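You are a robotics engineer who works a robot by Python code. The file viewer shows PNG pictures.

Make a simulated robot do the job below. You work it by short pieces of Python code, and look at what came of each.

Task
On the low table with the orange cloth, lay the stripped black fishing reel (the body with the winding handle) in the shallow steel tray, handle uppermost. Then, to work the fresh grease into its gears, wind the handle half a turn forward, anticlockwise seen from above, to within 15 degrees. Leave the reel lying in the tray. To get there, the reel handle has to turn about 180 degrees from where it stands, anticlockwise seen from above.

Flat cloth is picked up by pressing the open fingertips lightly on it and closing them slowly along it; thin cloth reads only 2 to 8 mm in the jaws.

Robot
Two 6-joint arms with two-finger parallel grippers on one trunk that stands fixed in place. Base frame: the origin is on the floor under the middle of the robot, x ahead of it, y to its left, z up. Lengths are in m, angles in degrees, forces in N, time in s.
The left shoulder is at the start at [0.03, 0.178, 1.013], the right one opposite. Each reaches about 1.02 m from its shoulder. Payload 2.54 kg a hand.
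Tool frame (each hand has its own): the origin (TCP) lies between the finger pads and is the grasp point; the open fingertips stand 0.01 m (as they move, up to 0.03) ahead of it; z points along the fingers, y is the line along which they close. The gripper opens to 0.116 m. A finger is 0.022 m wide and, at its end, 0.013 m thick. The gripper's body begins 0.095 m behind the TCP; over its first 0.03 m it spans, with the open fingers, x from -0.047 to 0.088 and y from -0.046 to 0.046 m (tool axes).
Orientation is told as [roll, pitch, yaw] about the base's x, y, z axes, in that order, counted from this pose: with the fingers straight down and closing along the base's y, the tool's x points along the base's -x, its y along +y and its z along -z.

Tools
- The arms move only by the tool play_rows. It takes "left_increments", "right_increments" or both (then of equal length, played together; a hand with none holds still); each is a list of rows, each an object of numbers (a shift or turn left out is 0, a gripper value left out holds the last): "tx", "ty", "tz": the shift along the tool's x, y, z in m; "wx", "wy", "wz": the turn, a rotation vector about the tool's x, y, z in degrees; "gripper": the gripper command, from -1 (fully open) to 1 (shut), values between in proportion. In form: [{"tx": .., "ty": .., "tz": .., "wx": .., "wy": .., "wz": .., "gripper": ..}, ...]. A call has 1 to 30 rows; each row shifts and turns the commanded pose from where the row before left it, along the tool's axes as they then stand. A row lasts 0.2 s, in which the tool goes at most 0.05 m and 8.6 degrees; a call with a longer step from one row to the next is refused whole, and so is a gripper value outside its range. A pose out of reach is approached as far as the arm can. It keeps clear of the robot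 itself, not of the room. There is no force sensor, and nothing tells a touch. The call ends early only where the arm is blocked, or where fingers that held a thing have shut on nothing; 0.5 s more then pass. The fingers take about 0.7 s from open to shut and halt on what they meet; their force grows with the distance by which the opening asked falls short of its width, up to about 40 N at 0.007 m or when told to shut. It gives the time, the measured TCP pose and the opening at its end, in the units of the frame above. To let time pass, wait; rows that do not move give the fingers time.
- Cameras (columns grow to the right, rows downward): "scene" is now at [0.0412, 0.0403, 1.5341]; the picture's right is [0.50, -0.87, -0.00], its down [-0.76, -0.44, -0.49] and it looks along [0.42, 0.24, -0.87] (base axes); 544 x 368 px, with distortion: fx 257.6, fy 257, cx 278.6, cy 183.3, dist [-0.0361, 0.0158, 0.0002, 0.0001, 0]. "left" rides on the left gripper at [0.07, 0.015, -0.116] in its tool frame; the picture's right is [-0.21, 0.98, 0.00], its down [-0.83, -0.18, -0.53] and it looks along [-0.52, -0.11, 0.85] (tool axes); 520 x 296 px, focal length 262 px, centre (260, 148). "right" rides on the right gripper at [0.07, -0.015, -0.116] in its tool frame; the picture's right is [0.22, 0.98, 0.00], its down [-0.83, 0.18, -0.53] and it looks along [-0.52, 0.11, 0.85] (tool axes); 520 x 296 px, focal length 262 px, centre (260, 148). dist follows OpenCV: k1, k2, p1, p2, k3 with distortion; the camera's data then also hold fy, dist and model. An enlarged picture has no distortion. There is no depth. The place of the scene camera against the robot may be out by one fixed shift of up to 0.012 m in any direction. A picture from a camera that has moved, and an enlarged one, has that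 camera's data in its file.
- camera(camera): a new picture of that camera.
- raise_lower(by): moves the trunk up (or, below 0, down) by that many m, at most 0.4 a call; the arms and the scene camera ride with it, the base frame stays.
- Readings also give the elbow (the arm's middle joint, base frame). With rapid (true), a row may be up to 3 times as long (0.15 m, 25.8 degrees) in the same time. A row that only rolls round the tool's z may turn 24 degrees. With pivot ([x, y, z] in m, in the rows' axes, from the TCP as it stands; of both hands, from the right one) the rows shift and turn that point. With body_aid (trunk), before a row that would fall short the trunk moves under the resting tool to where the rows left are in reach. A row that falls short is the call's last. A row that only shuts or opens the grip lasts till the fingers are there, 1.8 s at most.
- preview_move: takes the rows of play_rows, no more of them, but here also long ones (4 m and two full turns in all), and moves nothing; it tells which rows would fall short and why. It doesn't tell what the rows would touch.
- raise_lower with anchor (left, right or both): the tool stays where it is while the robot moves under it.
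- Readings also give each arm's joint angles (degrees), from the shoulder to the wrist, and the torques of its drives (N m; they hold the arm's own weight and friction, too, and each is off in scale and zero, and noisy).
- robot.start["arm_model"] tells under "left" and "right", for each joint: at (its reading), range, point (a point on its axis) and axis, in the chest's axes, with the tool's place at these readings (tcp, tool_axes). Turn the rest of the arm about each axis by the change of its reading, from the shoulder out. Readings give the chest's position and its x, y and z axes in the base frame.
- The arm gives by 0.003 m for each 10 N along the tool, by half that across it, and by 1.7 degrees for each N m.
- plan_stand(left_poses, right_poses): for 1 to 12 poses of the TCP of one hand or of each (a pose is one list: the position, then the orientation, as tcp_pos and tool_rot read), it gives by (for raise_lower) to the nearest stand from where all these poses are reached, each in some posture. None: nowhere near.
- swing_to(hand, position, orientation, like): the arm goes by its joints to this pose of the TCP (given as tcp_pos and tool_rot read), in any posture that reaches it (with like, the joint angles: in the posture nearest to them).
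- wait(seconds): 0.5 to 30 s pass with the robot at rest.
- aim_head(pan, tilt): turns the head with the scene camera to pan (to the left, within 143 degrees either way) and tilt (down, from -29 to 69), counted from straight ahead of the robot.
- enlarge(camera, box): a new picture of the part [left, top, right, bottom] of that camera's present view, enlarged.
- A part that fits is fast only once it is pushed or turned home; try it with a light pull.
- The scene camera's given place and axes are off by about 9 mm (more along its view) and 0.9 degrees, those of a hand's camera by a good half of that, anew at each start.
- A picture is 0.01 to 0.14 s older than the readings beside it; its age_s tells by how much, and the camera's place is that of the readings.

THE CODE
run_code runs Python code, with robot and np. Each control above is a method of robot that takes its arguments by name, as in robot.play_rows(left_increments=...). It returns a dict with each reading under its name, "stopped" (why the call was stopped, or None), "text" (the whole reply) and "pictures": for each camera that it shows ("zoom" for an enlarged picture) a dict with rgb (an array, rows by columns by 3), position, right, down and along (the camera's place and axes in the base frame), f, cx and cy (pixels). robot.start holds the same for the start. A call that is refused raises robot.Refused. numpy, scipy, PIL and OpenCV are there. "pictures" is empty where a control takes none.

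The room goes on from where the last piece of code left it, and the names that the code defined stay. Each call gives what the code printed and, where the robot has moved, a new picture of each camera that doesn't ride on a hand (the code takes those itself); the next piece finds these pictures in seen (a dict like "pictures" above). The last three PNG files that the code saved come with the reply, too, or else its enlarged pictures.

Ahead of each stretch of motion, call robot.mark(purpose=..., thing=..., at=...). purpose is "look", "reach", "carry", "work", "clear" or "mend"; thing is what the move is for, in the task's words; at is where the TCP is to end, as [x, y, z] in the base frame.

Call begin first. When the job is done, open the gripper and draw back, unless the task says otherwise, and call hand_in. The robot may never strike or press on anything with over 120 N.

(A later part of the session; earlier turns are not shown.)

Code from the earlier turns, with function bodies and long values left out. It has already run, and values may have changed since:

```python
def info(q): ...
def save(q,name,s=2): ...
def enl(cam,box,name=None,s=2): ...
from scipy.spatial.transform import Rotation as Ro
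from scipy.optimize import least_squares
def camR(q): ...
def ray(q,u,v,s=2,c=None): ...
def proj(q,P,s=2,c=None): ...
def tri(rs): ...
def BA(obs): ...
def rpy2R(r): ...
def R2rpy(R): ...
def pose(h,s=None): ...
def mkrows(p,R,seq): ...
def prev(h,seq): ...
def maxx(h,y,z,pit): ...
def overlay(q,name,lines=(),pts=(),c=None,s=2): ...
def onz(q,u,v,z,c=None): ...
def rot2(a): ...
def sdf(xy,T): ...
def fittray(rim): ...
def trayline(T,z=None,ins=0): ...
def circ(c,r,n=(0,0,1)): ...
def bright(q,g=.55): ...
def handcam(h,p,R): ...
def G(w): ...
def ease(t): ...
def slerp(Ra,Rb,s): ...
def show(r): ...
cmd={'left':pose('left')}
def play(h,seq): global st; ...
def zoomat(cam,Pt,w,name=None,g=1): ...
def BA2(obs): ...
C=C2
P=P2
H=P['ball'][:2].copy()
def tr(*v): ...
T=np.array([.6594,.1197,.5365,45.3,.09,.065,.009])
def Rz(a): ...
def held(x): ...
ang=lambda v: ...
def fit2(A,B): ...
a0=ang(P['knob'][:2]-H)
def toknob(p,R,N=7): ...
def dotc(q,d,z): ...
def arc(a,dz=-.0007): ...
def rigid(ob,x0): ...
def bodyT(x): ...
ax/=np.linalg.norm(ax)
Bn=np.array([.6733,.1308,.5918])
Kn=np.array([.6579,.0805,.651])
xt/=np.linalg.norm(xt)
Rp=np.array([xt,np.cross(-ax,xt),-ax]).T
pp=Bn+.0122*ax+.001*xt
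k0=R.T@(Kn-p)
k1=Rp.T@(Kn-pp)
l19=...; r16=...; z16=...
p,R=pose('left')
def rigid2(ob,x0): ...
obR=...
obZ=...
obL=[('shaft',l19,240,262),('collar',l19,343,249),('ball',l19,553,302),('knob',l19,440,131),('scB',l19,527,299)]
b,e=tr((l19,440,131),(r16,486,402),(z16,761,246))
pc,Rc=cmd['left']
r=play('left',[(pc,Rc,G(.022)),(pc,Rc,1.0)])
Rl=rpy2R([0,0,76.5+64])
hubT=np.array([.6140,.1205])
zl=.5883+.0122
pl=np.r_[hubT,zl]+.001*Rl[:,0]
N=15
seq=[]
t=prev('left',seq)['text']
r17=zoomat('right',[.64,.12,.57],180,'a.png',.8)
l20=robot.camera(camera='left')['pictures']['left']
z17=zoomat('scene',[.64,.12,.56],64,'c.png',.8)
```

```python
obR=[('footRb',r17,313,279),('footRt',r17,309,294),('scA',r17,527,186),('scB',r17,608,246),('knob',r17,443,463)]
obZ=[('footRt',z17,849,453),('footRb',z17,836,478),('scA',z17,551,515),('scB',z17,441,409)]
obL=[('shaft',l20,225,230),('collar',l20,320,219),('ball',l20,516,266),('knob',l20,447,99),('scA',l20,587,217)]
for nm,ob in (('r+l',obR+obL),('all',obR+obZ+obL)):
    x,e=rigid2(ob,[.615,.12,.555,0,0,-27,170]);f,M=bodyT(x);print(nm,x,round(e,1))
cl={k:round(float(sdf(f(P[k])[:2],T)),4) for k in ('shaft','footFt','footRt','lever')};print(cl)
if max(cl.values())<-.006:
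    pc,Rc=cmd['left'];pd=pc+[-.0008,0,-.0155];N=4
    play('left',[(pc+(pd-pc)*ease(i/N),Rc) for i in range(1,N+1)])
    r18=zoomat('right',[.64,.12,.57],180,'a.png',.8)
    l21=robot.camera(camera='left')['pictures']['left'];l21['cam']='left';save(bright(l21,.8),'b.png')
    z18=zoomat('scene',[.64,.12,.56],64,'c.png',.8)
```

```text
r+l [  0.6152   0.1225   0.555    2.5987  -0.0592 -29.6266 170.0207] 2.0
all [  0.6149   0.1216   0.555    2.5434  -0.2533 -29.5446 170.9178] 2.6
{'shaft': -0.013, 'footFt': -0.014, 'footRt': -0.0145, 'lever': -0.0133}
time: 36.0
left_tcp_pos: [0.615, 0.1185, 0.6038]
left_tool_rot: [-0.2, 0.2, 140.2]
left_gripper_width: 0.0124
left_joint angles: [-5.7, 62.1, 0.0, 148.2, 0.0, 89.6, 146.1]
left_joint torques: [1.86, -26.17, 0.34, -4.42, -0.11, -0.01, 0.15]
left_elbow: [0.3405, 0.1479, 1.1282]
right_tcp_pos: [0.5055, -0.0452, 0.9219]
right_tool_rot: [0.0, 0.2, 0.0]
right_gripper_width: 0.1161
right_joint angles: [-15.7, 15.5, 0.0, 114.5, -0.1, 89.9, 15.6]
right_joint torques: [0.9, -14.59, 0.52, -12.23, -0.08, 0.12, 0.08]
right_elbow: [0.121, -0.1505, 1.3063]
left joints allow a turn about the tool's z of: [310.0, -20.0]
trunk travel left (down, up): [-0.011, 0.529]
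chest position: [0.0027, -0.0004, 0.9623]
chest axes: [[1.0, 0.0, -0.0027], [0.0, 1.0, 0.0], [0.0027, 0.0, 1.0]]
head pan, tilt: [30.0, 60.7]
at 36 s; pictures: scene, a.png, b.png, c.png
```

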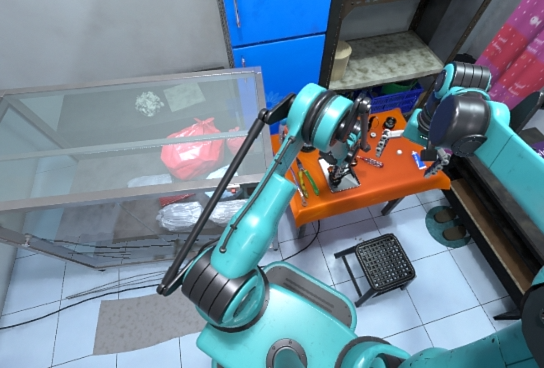

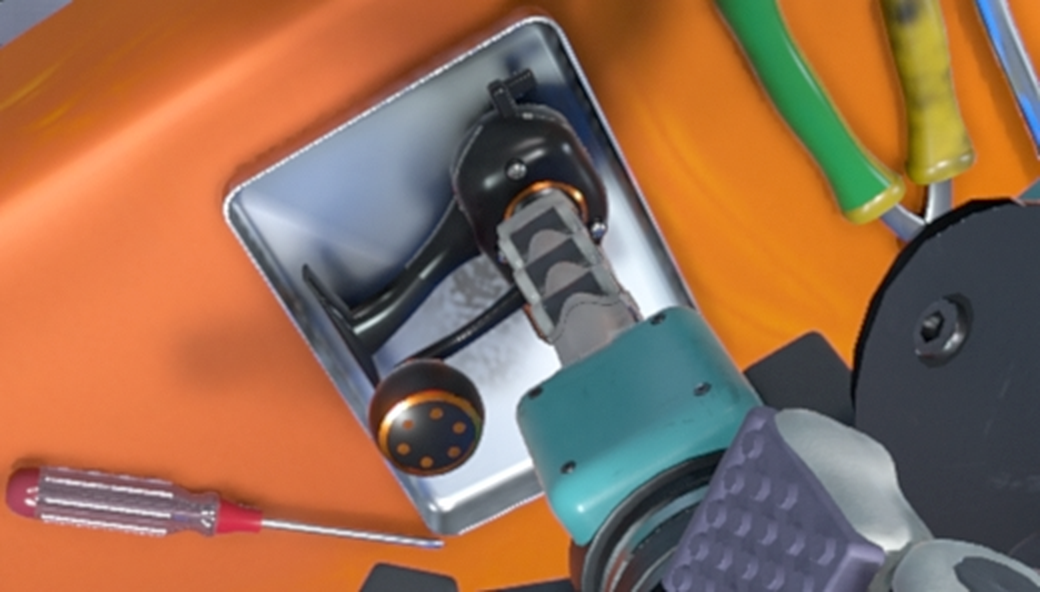

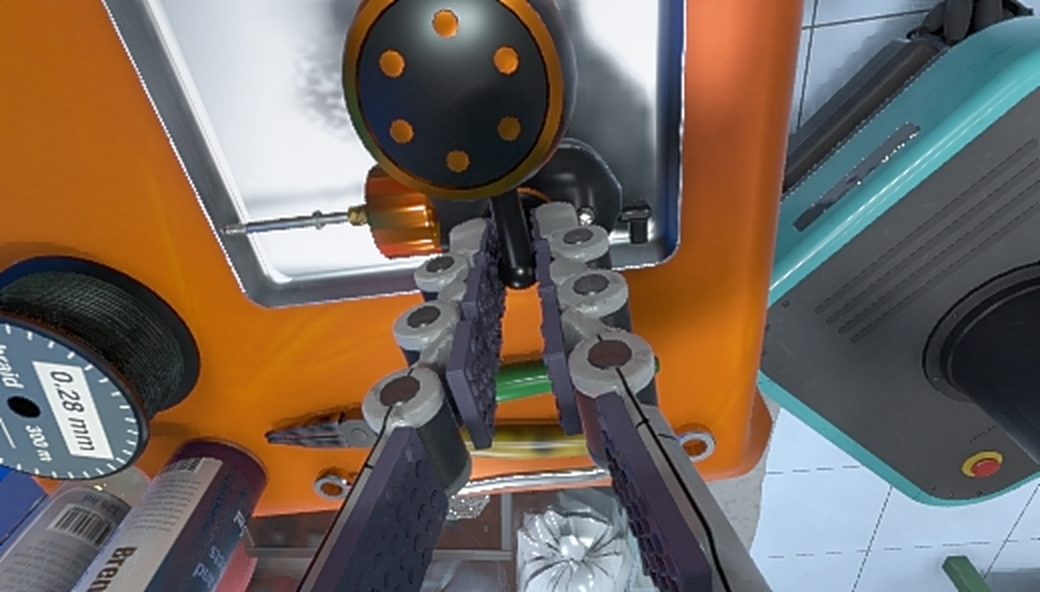

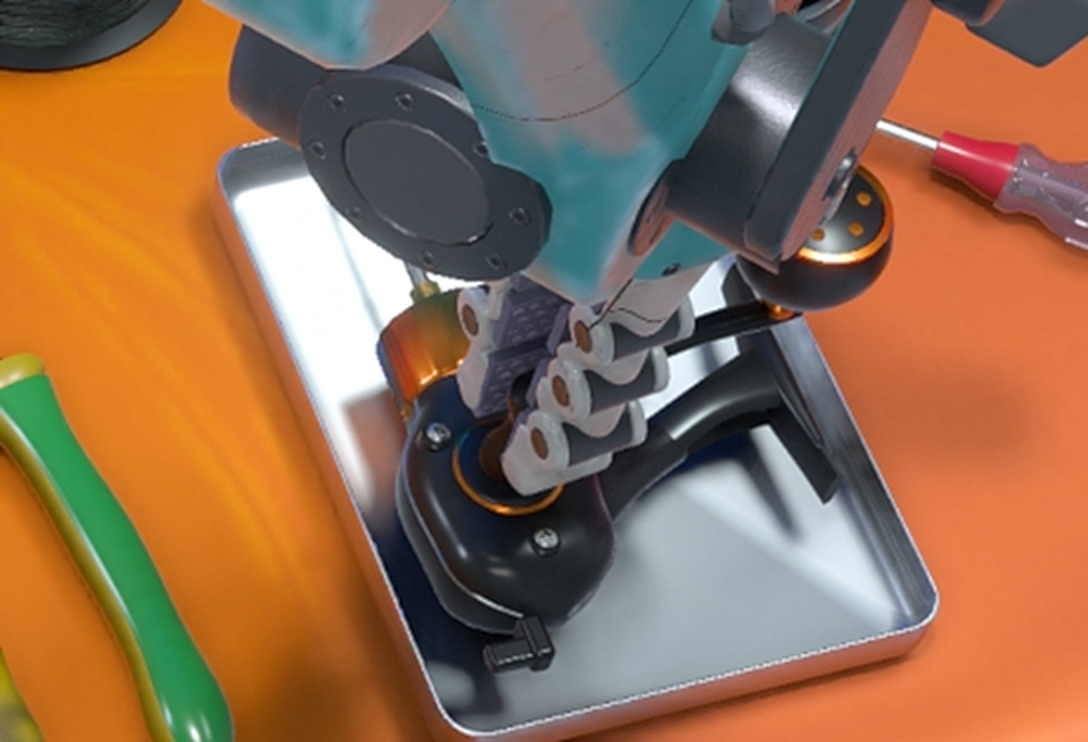

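```python
pc,Rc=cmd['left'];N=3
robot.mark(purpose='work',thing='reel handle',at=pose('left')[0].tolist())
play('left',[(pc,Rz(10.5*ease(i/N))@Rc) for i in range(1,N+1)])
r19=zoomat('right',[.64,.12,.57],180,'a.png',.8)
l22=robot.camera(camera='left')['pictures']['left'];l22['cam']='left';save(bright(l22,.8),'b.png')
z19=zoomat('scene',[.64,.12,.56],64,'c.png',.8)
```

```text
time: 36.9
left_tcp_pos: [0.614, 0.1215, 0.6036]
left_tool_rot: [0.0, 0.3, 150.6]
left_gripper_width: 0.0124
left_joint angles: [-5.5, 62.1, 0.0, 148.4, 0.1, 89.6, 156.2]
left_joint torques: [1.49, -25.92, 0.2, -4.5, -0.39, -0.16, 0.13]
left_elbow: [0.3447, 0.1473, 1.1287]
right_tcp_pos: [0.5058, -0.0452, 0.9216]
right_tool_rot: [0.0, 0.2, 0.1]
right_gripper_width: 0.1161
right_joint angles: [-15.7, 15.6, 0.0, 114.5, -0.1, 89.9, 15.6]
right_joint torques: [0.62, -15.16, 0.32, -12.45, -0.07, 0.15, 0.04]
right_elbow: [0.1222, -0.153, 1.3023]
left joints allow a turn about the tool's z of: [320.0, -10.0]
trunk travel left (down, up): [-0.011, 0.529]
chest position: [0.0023, 0.0002, 0.9636]
chest axes: [[1.0, 0.0, -0.0026], [0.0, 1.0, 0.0], [0.0026, 0.0, 1.0]]
head pan, tilt: [30.0, 60.7]
at 37 s; pictures: scene, a.png, b.png, c.png
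```

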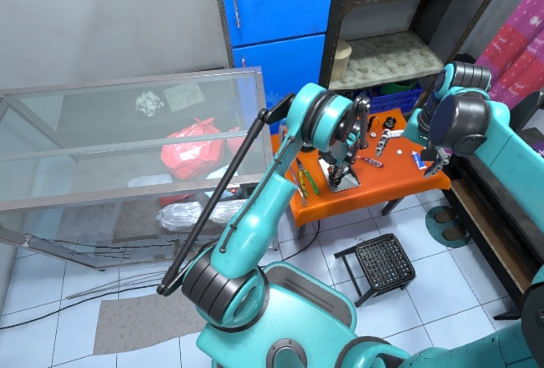

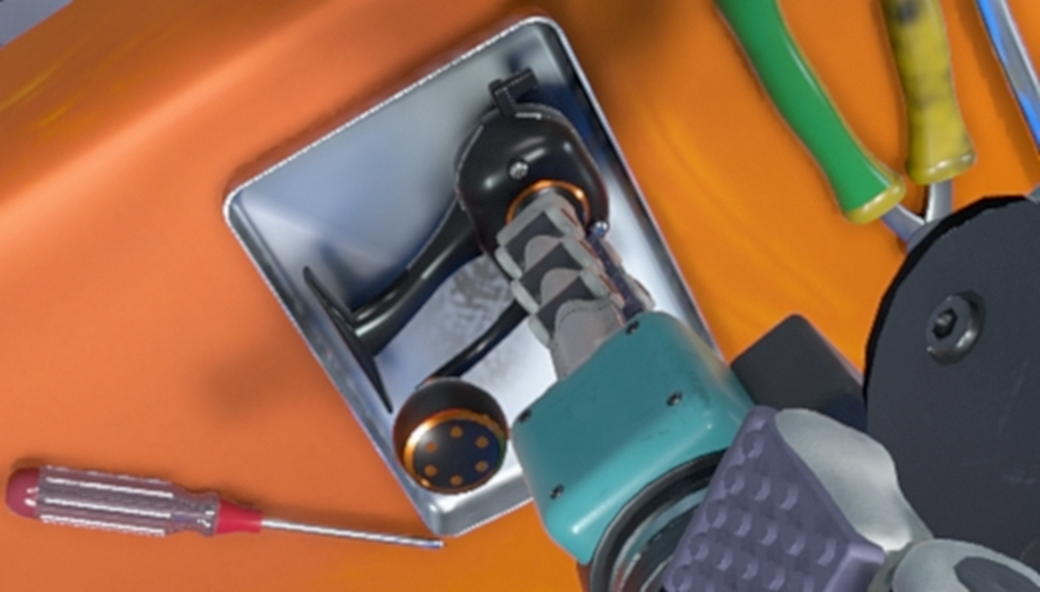

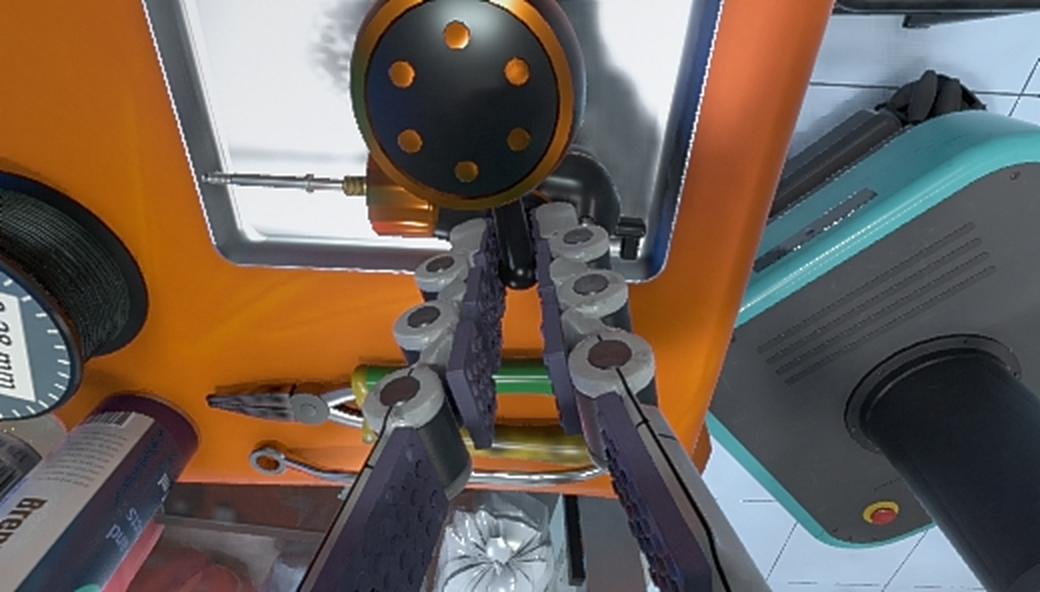

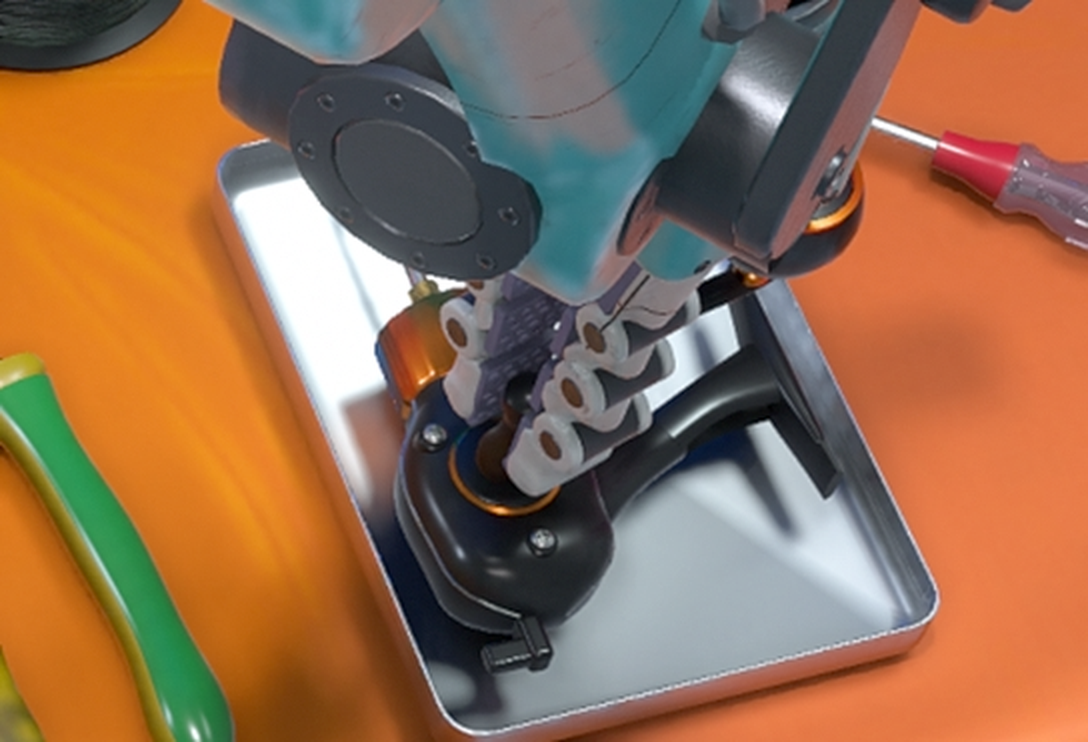

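```python
obR=[('footRb',r19,306,264),('footRt',r19,304,279),('footFt',r19,392,413),('scA',r19,517,170),('scB',r19,599,228),('knob',r19,456,456)]
obZ=[('footRt',z19,840,477),('footRb',z19,827,500),('scA',z19,542,540),('scB',z19,432,435)]
obL=[('shaft',l22,203,178),('collar',l22,310,183),('ball',l22,517,267),('knob',l22,462,109)]
x,e=rigid2(obR+obZ+obL,[.615,.12,.545,0,0,-27,178]);print(x,e)
if abs(x[6]-180)<6:
    pc,Rc=cmd['left'];p0=pc+[0,0,.003];pe=p0+[0,.0,.15]
    robot.mark(purpose='clear',thing='reel handle',at=pe.tolist())
    N=6
    seq=[(p0,Rc,G(.02)),(p0,Rc,G(.05))]+[(p0+(pe-p0)*ease(i/N),Rc,G(.05+.066*min(1,i/4))) for i in range(1,N+1)]
    play('left',seq)
    r20=zoomat('right',[.645,.115,.56],160,'a.png',.8)
    l23=zoomat('left',[.65,.12,.56],330,'b.png',.8)
    z20=enl('scene',[265,105,455,235],'c.png');z20['cam']='scene'
```

```text
[  0.6146   0.1216   0.5443   2.4607  -1.8847 -29.6125 181.9317] 4.316697012608726
time: 39.6
left_tcp_pos: [0.6128, 0.1202, 0.7535]
left_tool_rot: [0.3, 0.1, 151.1]
left_gripper_width: 0.1158
left_joint angles: [-5.6, 43.1, 0.0, 132.4, 0.2, 89.8, 156.8]
left_joint torques: [-0.34, -26.57, 0.14, -6.58, -0.03, -0.1, 0.22]
left_elbow: [0.2728, 0.1554, 1.222]
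right_tcp_pos: [0.5061, -0.045, 0.9214]
right_tool_rot: [0.0, 0.2, 0.0]
right_gripper_width: 0.1161
right_joint angles: [-15.7, 15.5, 0.0, 114.5, -0.1, 90.0, 15.6]
right_joint torques: [0.62, -15.7, 0.91, -12.6, -0.12, 0.03, 0.12]
right_elbow: [0.1222, -0.153, 1.3023]
left joints allow a turn about the tool's z of: [320.0, -10.0]
trunk travel left (down, up): [-0.011, 0.529]
chest position: [0.0027, 0.0004, 0.9636]
chest axes: [[1.0, 0.0, -0.0031], [0.0, 1.0, -0.0002], [0.0031, 0.0002, 1.0]]
head pan, tilt: [30.0, 60.7]
{'position': [0.0422, 0.0393, 1.4844], 'right': [0.5006, -0.8657, -0.0014], 'down': [-0.7564, -0.4366, -0.487], 'along': [0.421, 0.2449, -0.8734], 'f': 722.7, 'cx': 39.7, 'cy': 223.7, 'age_s': 0.032} (371, 544, 3)
at 40 s; pictures: scene, a.png, b.png, c.png
```

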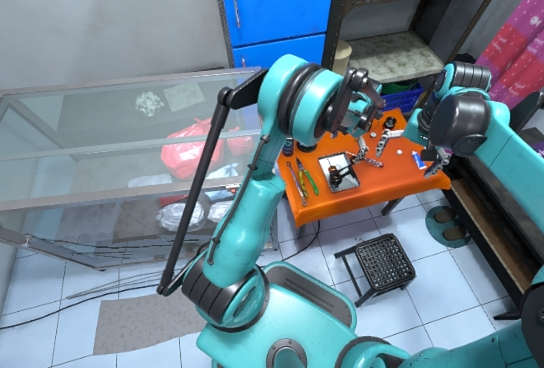

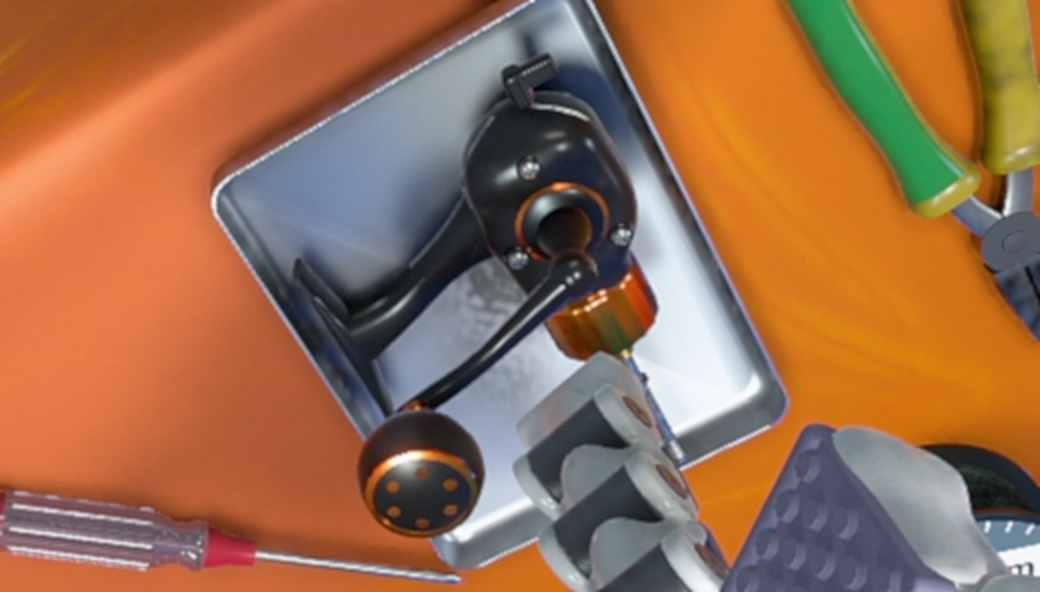

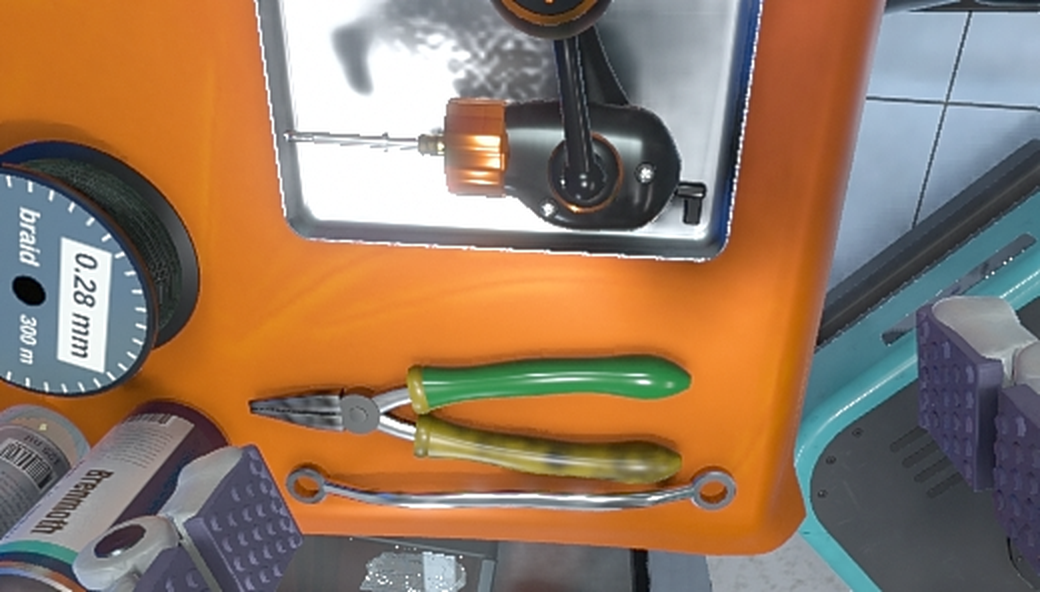

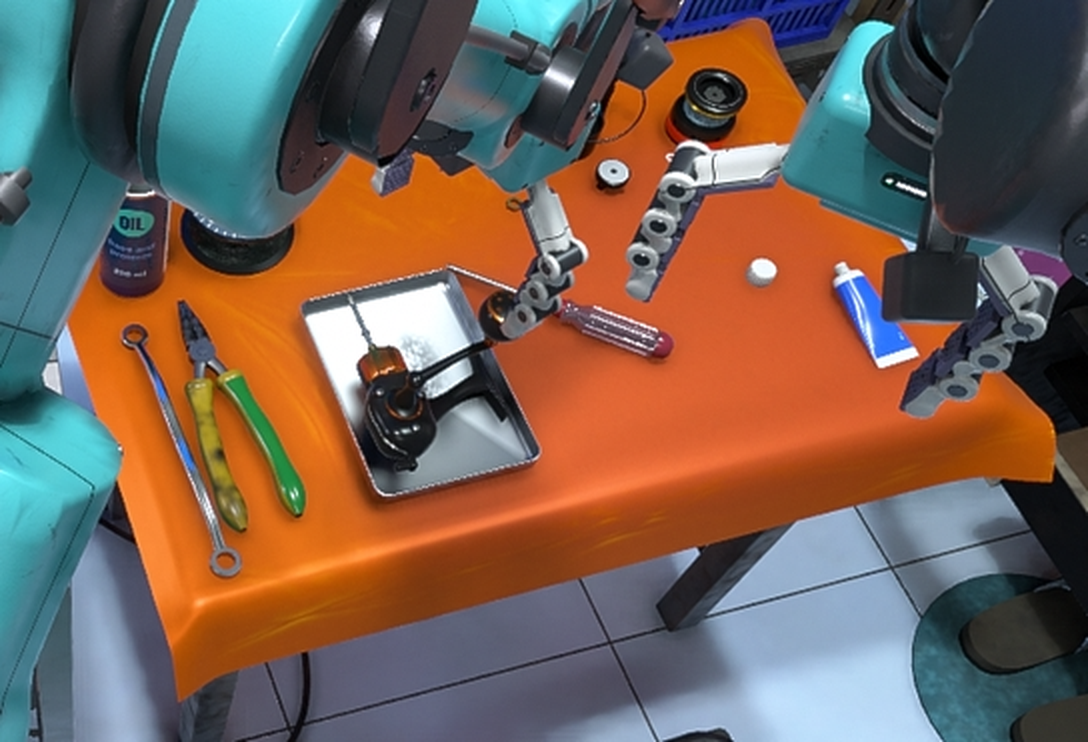

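```python
obR=[('footRb',r20,300,256),('footRt',r20,294,273),('scA',r20,529,167),('scB',r20,622,235),('scC',r20,517,259),('knob',r20,422,498),('ball',r20,574,275),('shaft',r20,680,457),('collar',r20,640,379)]
obL=[('shaft',l23,286,135),('collar',l23,386,141),('ball',l23,585,183),('scA',l23,646,173),('scB',l23,548,209)]
x,e=rigid2(obR+obL,[.615,.12,.545,0,0,-27,178]);f,M=bodyT(x);print(x,e)
print({k:round(float(sdf(f(P[k])[:2],T)),4) for k in ('shaft','footFt','footRt','lever')})
a=ang(onz(l23,567,45,.603)-onz(l23,585,183,.589));b=ang(onz(l23,286,135,.542)-onz(l23,432,145,.542));print('left camera only',(a-b-(a0-73.6))%360)
z21=zoomat('scene',[.65,.11,.56],64,'a.png',.8)
```

```text
[  0.6178   0.1212   0.5444   7.9351   4.357  -28.6474 180.5073] 3.49791566885224
{'shaft': -0.0112, 'footFt': -0.0122, 'footRt': -0.0122, 'lever': -0.0162}
left camera only 175.40258473923612
at 40 s; pictures: a.png
```

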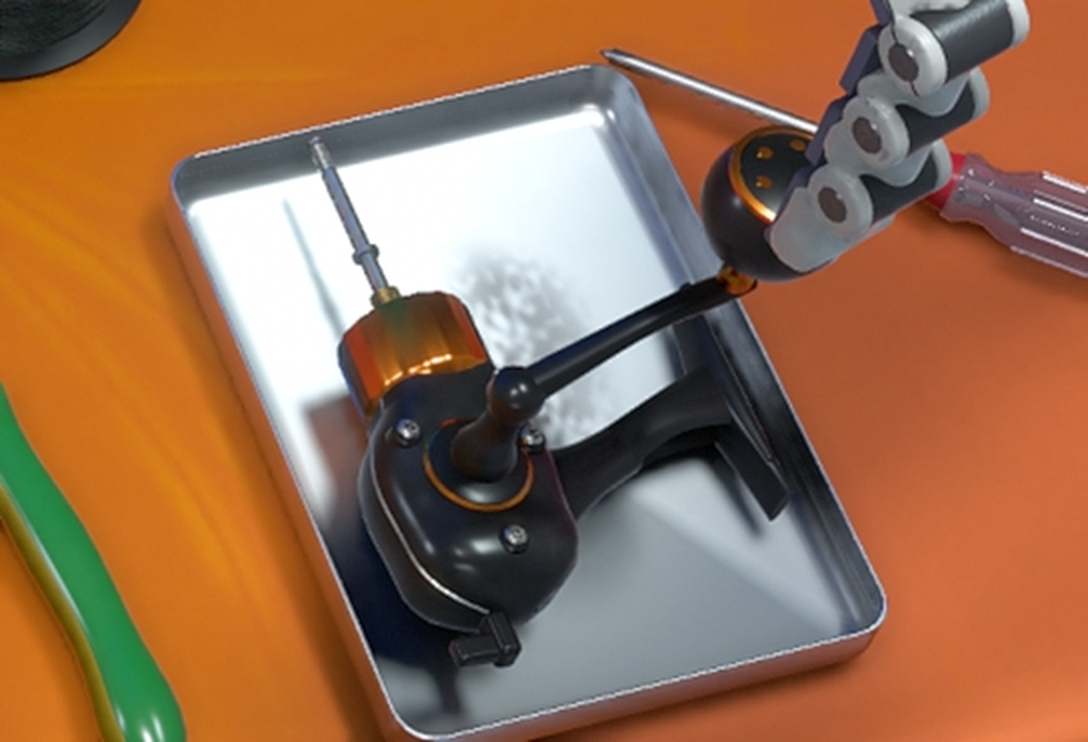

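Request:
hand_in()

```text
Handed in.
```

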